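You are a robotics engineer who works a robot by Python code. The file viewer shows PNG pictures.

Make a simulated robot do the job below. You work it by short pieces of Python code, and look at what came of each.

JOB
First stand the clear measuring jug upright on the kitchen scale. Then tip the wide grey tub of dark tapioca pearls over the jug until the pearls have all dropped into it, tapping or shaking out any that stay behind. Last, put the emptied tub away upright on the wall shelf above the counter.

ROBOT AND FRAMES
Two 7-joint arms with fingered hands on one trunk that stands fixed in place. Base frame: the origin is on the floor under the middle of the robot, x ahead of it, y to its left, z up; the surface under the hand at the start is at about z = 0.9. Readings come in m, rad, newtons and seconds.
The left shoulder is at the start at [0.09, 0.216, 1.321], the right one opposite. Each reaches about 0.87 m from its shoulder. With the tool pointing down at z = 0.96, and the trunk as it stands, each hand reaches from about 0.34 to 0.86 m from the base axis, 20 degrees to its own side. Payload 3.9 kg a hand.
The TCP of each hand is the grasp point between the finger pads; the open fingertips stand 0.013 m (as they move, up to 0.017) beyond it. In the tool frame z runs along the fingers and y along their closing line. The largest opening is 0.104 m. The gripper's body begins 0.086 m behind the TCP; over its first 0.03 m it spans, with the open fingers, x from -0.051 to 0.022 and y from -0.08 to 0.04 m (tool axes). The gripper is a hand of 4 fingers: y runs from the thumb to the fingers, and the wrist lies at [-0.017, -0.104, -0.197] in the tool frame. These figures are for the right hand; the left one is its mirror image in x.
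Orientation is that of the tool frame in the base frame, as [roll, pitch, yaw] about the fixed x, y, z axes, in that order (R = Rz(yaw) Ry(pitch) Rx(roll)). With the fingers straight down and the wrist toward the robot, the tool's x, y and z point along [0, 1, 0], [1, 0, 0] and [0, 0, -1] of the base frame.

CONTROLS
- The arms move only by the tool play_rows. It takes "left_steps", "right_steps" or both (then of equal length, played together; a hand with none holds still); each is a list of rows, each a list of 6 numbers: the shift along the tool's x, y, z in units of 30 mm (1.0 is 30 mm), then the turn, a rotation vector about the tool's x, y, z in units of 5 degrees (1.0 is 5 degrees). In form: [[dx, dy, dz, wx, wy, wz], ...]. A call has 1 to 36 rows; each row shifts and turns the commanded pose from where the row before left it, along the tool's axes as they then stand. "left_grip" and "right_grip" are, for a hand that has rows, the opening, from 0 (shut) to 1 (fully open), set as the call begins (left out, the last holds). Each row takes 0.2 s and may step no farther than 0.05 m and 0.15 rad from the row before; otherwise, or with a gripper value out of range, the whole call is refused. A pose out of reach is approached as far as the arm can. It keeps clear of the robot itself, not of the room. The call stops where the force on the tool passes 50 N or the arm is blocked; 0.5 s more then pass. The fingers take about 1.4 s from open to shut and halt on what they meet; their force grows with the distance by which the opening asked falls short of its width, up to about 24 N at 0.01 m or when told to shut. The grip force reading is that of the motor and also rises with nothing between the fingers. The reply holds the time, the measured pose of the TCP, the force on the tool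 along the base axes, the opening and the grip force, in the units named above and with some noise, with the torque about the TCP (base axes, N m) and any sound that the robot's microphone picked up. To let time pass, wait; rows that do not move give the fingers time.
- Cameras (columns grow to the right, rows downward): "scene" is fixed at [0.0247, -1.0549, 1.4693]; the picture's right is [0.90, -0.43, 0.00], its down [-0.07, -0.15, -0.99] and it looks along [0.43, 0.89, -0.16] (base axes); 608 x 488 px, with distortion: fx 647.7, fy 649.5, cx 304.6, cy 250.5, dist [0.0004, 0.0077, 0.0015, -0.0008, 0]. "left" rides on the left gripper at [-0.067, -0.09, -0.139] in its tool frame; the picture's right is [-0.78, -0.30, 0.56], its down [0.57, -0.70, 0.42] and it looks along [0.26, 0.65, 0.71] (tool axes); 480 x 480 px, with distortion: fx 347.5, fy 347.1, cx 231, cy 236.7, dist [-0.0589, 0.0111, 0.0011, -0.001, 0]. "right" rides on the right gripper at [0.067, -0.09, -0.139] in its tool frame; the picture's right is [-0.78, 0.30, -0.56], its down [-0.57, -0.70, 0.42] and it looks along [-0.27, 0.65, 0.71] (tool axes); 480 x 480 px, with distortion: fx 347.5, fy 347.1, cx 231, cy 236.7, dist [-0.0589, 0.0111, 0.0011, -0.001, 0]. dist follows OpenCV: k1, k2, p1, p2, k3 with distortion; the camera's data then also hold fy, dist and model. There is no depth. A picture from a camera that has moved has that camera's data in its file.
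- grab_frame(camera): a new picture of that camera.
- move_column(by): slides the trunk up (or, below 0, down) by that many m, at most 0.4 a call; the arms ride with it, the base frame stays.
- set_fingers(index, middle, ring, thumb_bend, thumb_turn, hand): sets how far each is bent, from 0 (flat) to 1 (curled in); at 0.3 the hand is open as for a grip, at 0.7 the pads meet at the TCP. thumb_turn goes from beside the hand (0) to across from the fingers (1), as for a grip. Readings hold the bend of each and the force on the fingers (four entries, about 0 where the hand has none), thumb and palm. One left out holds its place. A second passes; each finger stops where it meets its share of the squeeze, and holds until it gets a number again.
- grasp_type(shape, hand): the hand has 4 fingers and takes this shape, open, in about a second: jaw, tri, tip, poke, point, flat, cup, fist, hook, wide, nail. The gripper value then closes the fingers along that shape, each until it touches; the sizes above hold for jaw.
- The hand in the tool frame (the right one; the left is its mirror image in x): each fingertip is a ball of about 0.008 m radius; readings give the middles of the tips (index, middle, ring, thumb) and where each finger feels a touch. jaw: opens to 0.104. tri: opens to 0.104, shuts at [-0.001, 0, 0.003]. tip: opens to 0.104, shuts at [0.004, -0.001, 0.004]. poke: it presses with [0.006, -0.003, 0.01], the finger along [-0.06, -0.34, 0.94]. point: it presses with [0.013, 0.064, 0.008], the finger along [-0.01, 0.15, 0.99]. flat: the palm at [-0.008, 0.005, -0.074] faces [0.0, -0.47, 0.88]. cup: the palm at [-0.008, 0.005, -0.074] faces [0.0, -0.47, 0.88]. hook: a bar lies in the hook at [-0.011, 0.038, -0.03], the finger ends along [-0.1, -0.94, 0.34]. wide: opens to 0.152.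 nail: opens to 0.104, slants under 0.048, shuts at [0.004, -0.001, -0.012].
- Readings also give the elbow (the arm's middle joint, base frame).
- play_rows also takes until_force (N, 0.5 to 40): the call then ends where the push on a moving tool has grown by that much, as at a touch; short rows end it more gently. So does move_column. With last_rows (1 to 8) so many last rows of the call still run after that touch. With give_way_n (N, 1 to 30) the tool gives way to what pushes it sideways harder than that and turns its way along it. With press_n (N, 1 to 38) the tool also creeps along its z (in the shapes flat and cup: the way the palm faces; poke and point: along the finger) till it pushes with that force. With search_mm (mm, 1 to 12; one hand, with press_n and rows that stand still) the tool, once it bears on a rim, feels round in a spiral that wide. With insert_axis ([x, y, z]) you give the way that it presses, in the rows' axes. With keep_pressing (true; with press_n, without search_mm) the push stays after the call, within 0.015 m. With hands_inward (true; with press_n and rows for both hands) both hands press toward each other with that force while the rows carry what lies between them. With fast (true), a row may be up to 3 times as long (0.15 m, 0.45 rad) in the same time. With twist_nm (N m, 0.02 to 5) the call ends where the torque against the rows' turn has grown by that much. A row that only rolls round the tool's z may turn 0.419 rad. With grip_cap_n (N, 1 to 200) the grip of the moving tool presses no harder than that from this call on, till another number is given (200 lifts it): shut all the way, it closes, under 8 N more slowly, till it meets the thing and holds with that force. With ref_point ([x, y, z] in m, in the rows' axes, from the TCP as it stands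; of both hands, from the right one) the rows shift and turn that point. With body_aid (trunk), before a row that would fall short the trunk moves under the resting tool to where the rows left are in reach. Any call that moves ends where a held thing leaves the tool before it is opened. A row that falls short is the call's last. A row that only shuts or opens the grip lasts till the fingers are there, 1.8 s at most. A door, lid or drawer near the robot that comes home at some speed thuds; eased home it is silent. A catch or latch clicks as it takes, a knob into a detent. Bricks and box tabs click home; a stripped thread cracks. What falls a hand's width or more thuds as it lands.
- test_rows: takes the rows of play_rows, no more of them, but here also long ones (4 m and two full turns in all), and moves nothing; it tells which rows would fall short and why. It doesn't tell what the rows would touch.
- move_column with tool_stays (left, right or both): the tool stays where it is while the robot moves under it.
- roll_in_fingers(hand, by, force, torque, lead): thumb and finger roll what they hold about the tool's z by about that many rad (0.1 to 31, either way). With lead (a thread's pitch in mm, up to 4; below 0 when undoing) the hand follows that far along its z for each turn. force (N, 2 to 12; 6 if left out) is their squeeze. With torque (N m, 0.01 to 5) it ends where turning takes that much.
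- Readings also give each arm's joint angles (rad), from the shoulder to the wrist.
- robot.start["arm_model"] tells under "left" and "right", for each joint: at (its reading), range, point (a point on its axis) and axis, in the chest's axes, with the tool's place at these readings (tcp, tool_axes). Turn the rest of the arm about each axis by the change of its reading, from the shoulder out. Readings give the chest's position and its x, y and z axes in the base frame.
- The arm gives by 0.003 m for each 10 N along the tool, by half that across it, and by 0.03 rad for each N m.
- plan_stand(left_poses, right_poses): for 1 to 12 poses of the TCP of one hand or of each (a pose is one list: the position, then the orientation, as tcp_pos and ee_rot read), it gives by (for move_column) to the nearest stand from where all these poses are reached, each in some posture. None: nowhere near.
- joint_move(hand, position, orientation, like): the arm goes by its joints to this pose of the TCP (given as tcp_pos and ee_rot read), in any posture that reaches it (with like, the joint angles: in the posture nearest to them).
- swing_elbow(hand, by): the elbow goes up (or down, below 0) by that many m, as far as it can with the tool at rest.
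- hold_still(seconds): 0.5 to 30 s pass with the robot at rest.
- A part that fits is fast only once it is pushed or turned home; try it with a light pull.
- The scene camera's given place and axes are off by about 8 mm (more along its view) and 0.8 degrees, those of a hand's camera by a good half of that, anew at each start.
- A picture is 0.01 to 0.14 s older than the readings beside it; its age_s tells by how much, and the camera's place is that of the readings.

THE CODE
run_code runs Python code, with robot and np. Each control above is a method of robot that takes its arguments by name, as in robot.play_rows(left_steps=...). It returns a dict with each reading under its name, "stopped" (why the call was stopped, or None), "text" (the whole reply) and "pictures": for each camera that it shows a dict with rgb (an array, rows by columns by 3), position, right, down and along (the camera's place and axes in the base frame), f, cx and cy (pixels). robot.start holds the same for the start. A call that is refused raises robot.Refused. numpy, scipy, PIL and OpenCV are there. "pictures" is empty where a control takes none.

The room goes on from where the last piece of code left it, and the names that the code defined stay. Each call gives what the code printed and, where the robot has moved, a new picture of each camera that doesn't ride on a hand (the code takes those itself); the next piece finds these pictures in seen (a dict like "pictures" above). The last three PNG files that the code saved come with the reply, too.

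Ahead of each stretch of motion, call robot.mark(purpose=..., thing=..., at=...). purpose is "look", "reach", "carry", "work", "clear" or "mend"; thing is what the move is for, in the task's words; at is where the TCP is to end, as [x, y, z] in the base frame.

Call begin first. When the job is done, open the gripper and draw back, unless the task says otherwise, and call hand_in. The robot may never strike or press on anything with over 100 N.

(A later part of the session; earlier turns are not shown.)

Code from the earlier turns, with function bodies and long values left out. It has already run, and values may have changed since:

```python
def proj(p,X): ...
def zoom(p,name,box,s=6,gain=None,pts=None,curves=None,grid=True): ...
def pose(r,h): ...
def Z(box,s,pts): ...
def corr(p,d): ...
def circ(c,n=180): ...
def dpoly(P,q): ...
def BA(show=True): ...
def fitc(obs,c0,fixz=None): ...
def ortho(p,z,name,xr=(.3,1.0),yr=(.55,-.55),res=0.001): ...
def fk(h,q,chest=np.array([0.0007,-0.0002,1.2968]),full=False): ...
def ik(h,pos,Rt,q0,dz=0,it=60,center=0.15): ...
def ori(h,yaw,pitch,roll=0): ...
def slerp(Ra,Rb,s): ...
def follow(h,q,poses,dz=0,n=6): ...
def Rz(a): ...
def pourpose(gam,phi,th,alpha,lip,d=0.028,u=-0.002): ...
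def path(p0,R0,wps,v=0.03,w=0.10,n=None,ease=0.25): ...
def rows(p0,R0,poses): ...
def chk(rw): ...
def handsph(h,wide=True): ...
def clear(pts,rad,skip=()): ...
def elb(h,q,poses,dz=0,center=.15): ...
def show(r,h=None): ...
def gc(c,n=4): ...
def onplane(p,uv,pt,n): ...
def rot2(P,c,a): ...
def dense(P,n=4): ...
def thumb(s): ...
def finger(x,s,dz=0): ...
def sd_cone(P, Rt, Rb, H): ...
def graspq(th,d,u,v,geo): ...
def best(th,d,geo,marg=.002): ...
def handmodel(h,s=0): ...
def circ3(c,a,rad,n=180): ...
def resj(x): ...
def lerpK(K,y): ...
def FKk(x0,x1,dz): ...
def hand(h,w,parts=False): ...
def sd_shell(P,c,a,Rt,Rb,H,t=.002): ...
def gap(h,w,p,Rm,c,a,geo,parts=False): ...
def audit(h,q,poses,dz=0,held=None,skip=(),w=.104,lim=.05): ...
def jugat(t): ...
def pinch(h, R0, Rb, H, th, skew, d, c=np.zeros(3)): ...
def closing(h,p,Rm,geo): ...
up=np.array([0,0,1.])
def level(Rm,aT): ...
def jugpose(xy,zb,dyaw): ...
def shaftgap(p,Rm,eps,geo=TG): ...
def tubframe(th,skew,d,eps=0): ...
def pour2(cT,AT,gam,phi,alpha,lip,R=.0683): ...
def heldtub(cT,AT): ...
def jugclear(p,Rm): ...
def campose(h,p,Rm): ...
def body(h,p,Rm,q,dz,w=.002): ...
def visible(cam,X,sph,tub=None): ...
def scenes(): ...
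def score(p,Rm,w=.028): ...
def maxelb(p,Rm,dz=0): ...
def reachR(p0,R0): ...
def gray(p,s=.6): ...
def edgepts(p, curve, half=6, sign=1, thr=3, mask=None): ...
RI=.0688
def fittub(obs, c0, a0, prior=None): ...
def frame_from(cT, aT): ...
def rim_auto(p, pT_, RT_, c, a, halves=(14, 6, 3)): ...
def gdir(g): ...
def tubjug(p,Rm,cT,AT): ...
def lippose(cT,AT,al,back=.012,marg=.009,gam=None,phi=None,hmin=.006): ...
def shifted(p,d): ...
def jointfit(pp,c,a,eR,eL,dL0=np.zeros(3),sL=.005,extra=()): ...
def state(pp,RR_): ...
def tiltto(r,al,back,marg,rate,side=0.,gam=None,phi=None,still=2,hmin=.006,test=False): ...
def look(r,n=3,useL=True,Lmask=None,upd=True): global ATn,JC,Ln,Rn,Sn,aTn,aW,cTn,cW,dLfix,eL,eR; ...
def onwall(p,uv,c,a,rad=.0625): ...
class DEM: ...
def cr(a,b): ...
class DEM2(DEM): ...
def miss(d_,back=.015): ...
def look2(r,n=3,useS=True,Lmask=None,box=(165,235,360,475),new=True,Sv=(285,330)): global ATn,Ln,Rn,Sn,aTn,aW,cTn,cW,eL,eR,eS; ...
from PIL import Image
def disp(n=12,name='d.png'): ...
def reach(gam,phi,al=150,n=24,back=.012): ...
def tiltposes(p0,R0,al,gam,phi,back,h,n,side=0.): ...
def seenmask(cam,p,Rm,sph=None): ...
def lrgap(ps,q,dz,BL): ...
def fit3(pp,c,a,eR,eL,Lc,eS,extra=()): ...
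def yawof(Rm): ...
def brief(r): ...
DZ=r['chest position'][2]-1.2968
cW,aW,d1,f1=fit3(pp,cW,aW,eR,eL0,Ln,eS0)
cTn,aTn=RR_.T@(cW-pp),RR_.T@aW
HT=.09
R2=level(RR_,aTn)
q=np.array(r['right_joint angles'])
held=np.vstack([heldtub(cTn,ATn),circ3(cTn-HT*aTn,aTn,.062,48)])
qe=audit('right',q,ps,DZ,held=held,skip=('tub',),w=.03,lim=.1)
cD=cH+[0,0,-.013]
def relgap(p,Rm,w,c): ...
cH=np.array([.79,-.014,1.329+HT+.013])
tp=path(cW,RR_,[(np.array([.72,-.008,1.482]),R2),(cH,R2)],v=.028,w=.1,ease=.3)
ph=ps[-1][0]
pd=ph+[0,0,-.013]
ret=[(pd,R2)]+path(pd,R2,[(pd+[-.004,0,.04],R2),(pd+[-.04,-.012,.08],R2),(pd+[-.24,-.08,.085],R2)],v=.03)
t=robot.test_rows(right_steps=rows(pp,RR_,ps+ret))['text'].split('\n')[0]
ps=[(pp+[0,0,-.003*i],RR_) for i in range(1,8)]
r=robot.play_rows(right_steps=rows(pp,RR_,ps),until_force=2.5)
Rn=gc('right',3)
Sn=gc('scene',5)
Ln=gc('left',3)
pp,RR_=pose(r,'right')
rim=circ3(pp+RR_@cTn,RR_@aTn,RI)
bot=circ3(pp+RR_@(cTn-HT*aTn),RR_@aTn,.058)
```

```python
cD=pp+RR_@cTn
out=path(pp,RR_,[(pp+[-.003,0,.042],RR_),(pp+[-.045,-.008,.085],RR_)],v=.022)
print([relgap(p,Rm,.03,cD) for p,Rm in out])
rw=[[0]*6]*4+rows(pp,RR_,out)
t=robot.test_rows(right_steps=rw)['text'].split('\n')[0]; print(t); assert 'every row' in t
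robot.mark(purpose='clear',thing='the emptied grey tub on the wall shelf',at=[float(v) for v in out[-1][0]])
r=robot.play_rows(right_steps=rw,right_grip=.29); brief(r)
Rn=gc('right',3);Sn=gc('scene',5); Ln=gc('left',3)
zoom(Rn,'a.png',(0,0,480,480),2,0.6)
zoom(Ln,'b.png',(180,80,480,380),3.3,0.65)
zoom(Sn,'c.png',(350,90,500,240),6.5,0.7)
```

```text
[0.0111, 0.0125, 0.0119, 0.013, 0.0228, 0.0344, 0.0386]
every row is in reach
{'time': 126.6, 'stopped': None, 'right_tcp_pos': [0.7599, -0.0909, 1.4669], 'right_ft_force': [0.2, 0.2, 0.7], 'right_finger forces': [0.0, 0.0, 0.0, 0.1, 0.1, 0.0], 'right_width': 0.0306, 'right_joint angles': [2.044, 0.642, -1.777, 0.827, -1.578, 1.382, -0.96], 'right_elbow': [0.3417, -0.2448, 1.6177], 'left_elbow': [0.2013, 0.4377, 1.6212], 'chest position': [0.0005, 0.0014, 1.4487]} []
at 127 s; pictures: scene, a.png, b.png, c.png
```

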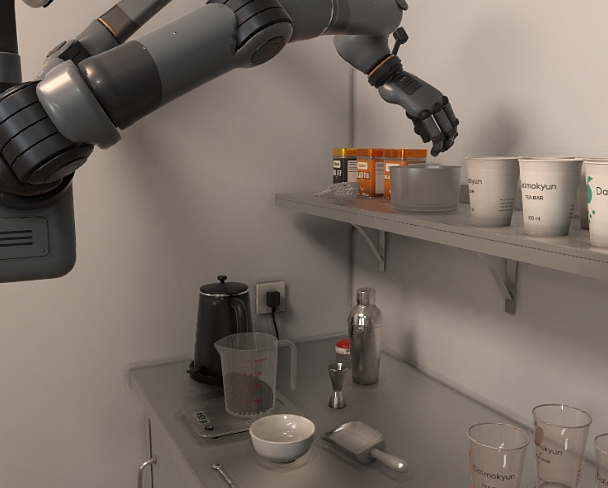

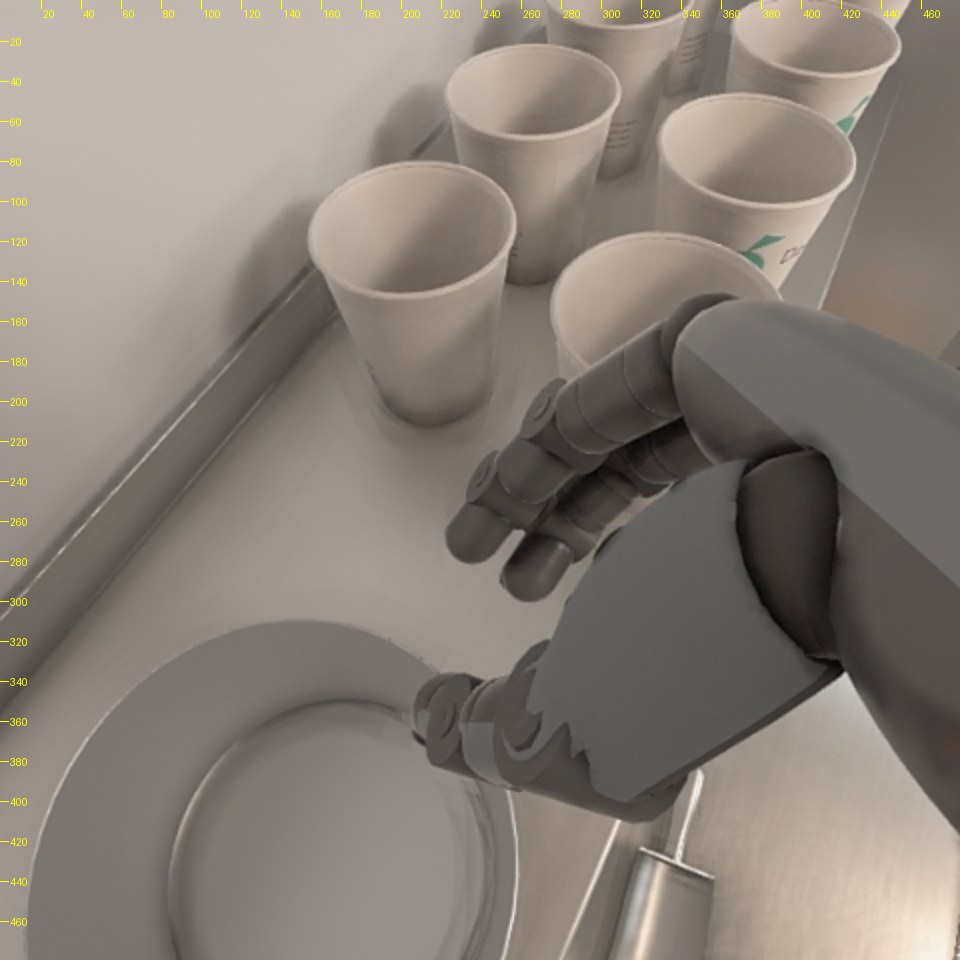

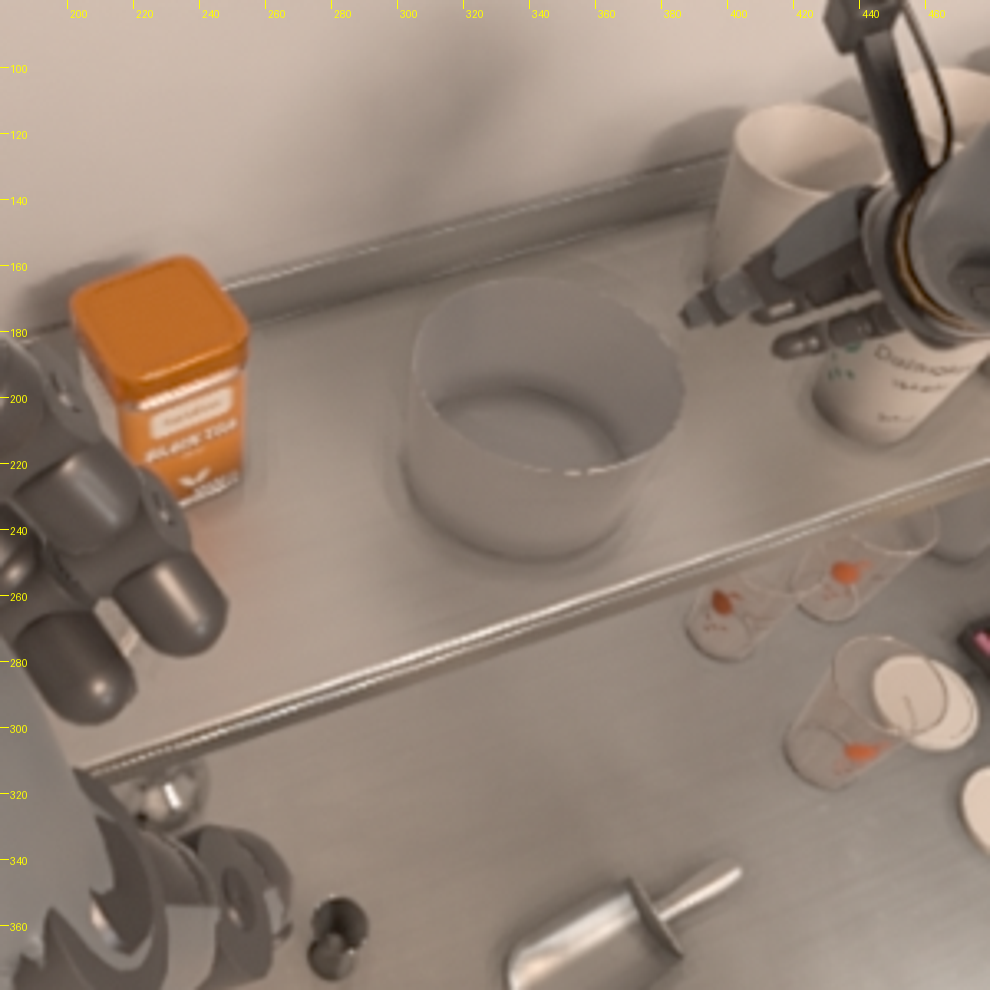

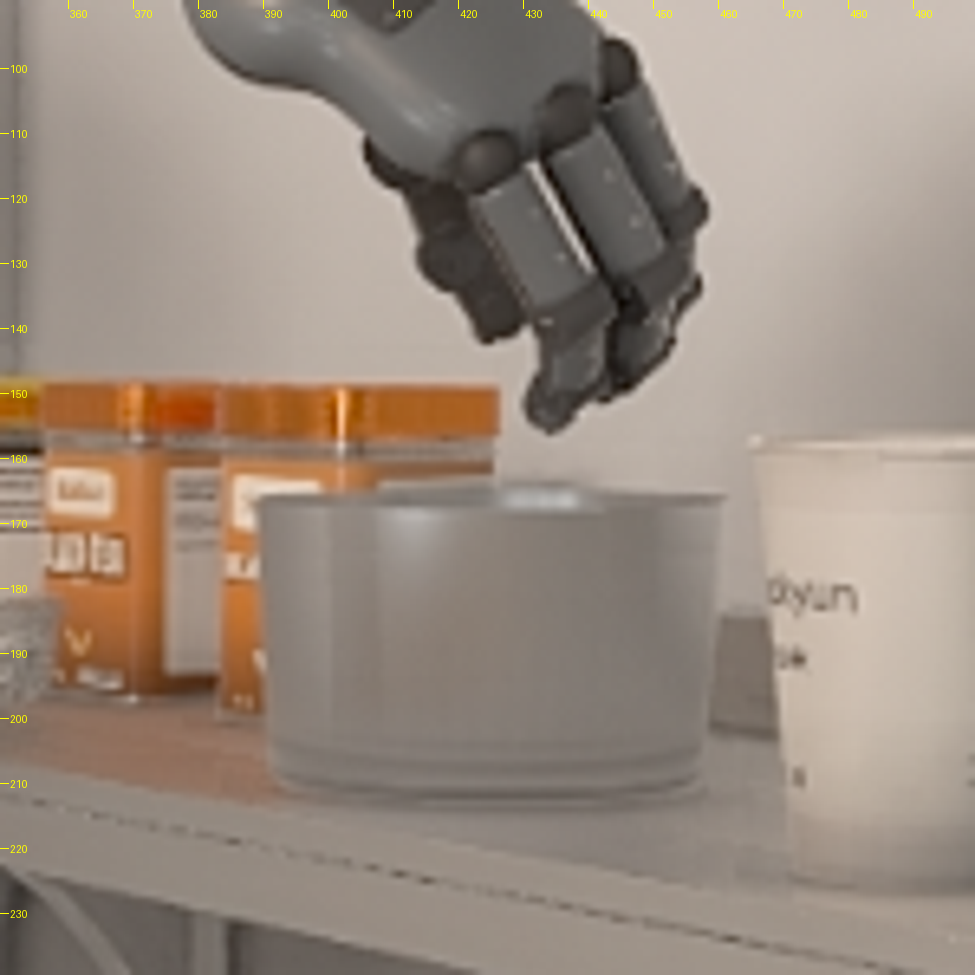

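```python
pp,RR_=pose(r,'right'); q=np.array(r['right_joint angles'])
out=path(pp,RR_,[(pp+[-.08,-.005,.018],RR_),(pp+[-.22,-.06,.015],RR_)],v=.033)
audit('right',q,out[:2],DZ,skip=('tub',),w=.07,lim=.1); audit('right',q,out[2:],DZ,skip=('tub',),w=.104,lim=.1)
print([relgap(p,Rm,.104,cD) for p,Rm in out]); print(lrgap(out,q,DZ,body('left',*pose(r,'left'),np.array(r['left_joint angles']),DZ,.104)))
rw=rows(pp,RR_,out); lz=[[0]*6]*len(rw)
t=robot.test_rows(right_steps=rw,left_steps=lz)['text'].split('\n')[0]; print(t); assert 'every row' in t
robot.mark(purpose='clear',thing='the emptied grey tub on the wall shelf',at=[float(v) for v in out[-1][0]])
r=robot.play_rows(right_steps=rw,right_grip=1,left_steps=lz,left_grip=1); brief(r); print(r['left_width'],r['left_tcp_pos'])
Rn=gc('right',4);Sn=gc('scene',10); Ln=gc('left',6)
zoom(Rn,'a.png',(0,0,480,480),2,0.6)
zoom(Ln,'b.png',(180,80,480,480),2.6,0.65)
zoom(Sn,'c.png',(120,260,440,488),3.4,0.7)
```

```text
ik err 0.000 margin 0.59 {('hand', 'pcups'): (0.041, 0)}
ik err 0.000 margin 0.40 {('hand', 'pcups'): (0.039, 0)}
[0.0543, 0.0572, 0.0701, 0.0868, 0.1068, 0.1306, 0.1566, 0.1842, 0.2012, 0.207]
[0.256, 0.255, 0.256, 0.261, 0.272, 0.285, 0.295, 0.309, 0.319, 0.323]
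every row is in reach
{'time': 129.0, 'stopped': None, 'right_tcp_pos': [0.5393, -0.1497, 1.4821], 'right_ft_force': [0.2, -0.5, -0.1], 'right_finger forces': [0.0, 0.1, 0.0, 0.0, 0.0, 0.1], 'right_width': 0.1017, 'right_joint angles': [2.302, 1.309, -1.766, 1.895, -1.581, 1.571, -0.588], 'right_elbow': [0.2226, -0.3979, 1.6565], 'left_elbow': [0.2045, 0.4387, 1.6213], 'chest position': [-0.0011, 0.0, 1.4486]} []
0.0969 [0.5257, 0.2725, 1.6994]
at 131 s; pictures: scene, a.png, b.png, c.png
```

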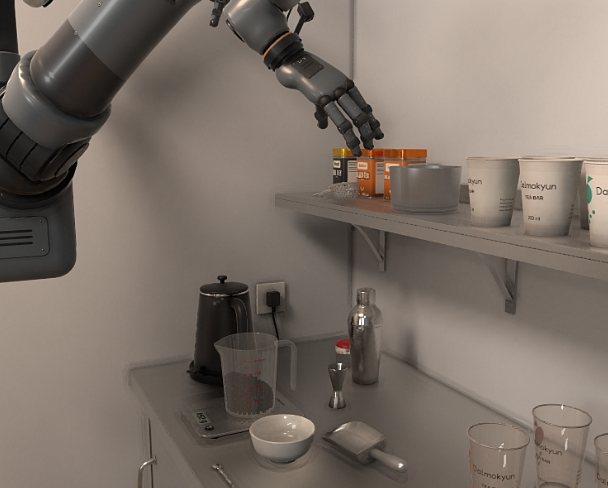

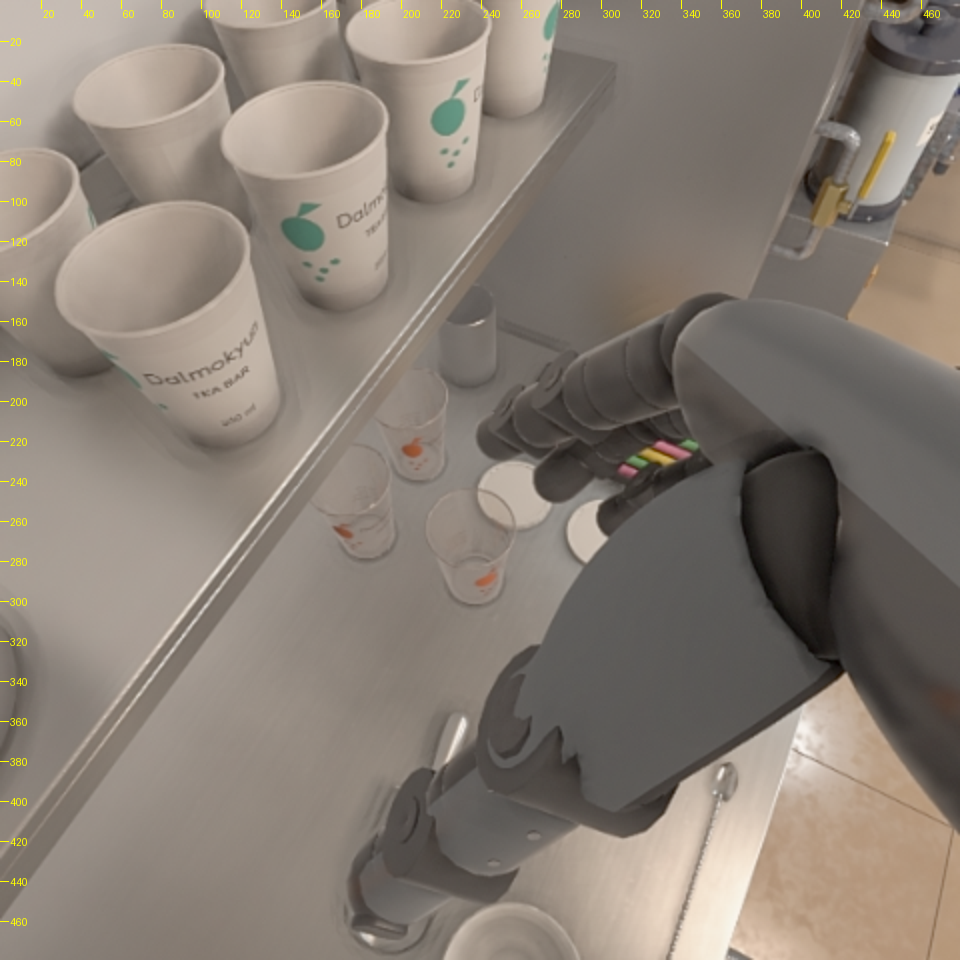

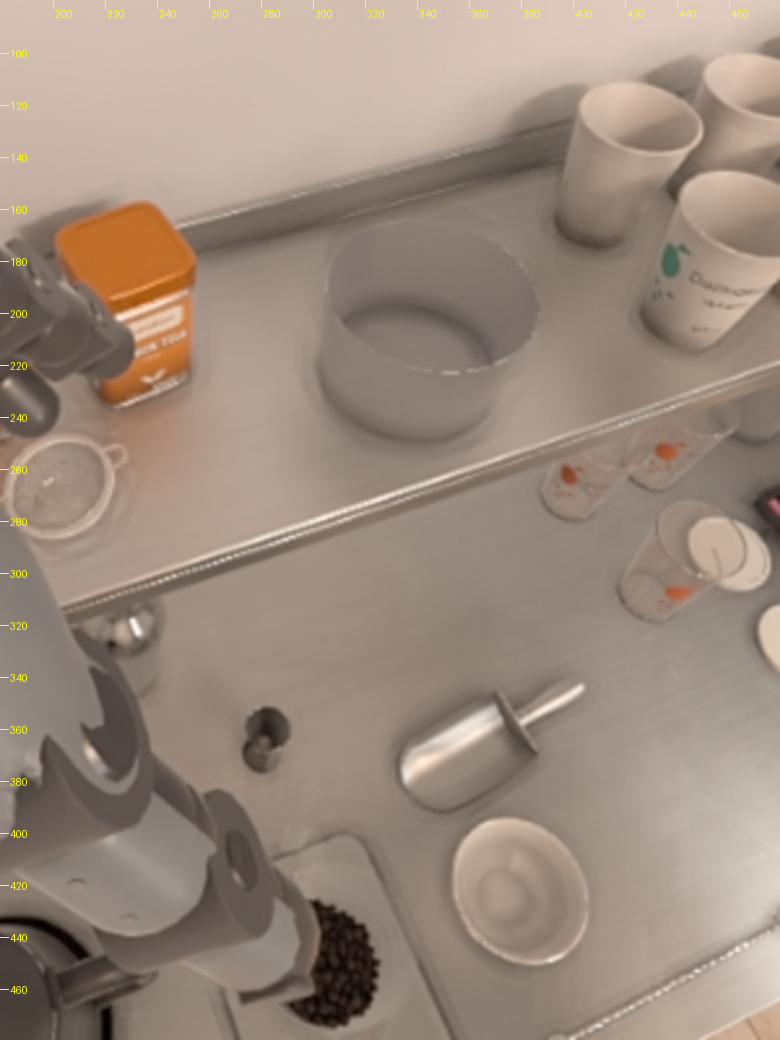

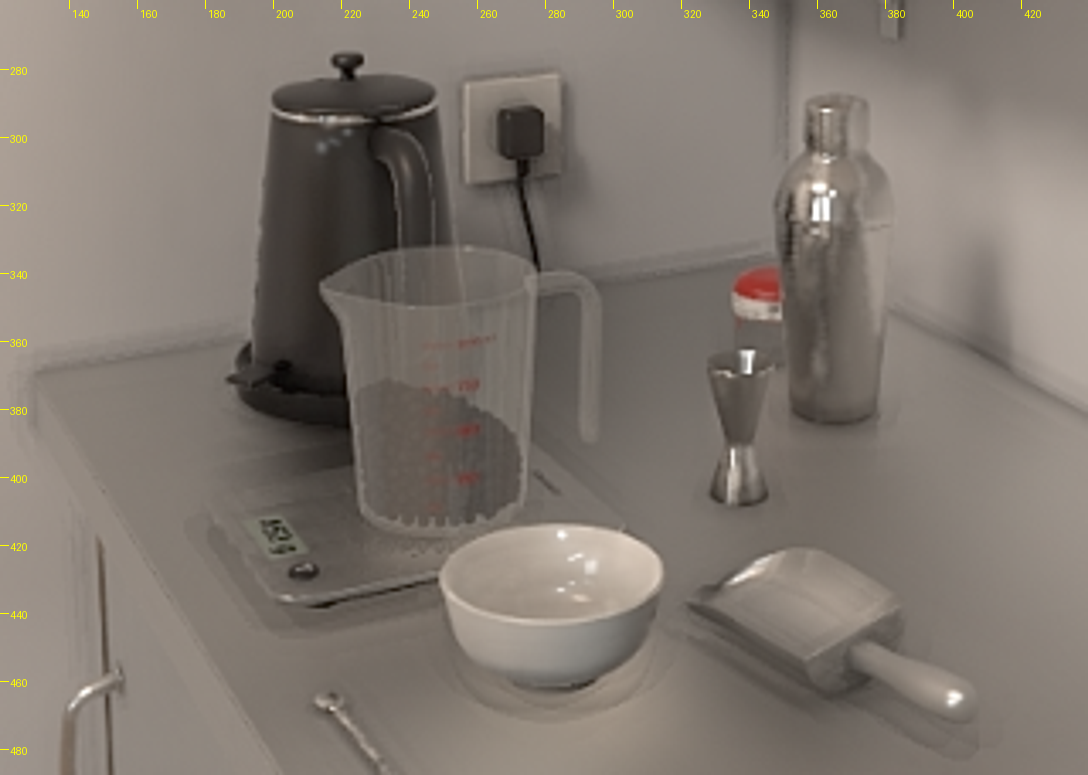

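```python
a=np.asarray(robot.start['pictures']['scene']['rgb']).astype(float); b=np.asarray(Sn['rgb']).astype(float)
b2=b*a[200:,400:].mean((0,1))/b[200:,400:].mean((0,1))
d=np.clip(np.abs(a-b2).mean(2)*5,0,255)
Image.fromarray(np.vstack([np.hstack([a,b]),np.hstack([np.dstack([d]*3),np.zeros_like(a)])]).clip(0,255).astype(np.uint8)).save('d.png')
```

```text
at 131 s; pictures: d.png
```

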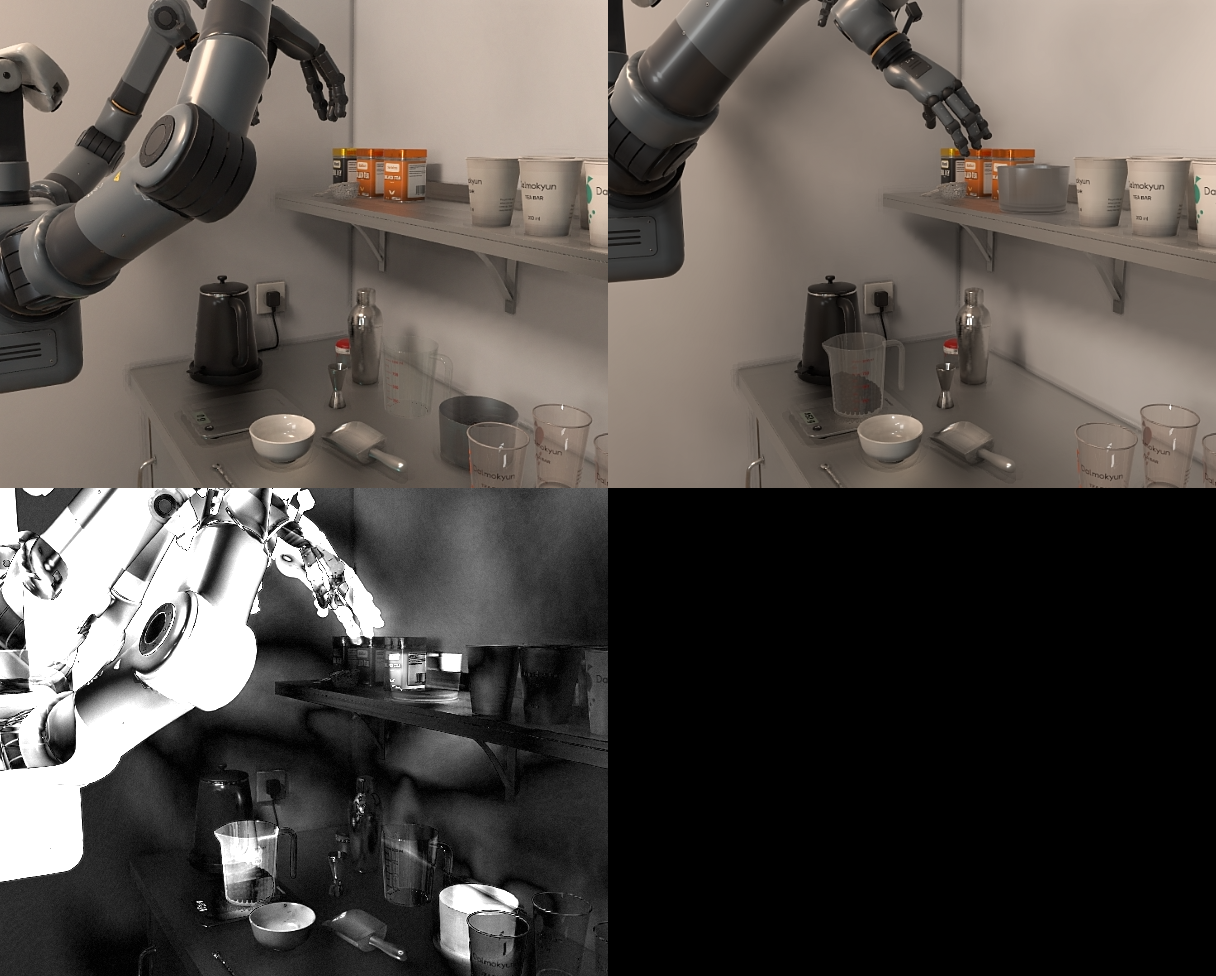

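Request:
hand_in()

```text
Handed in.
```

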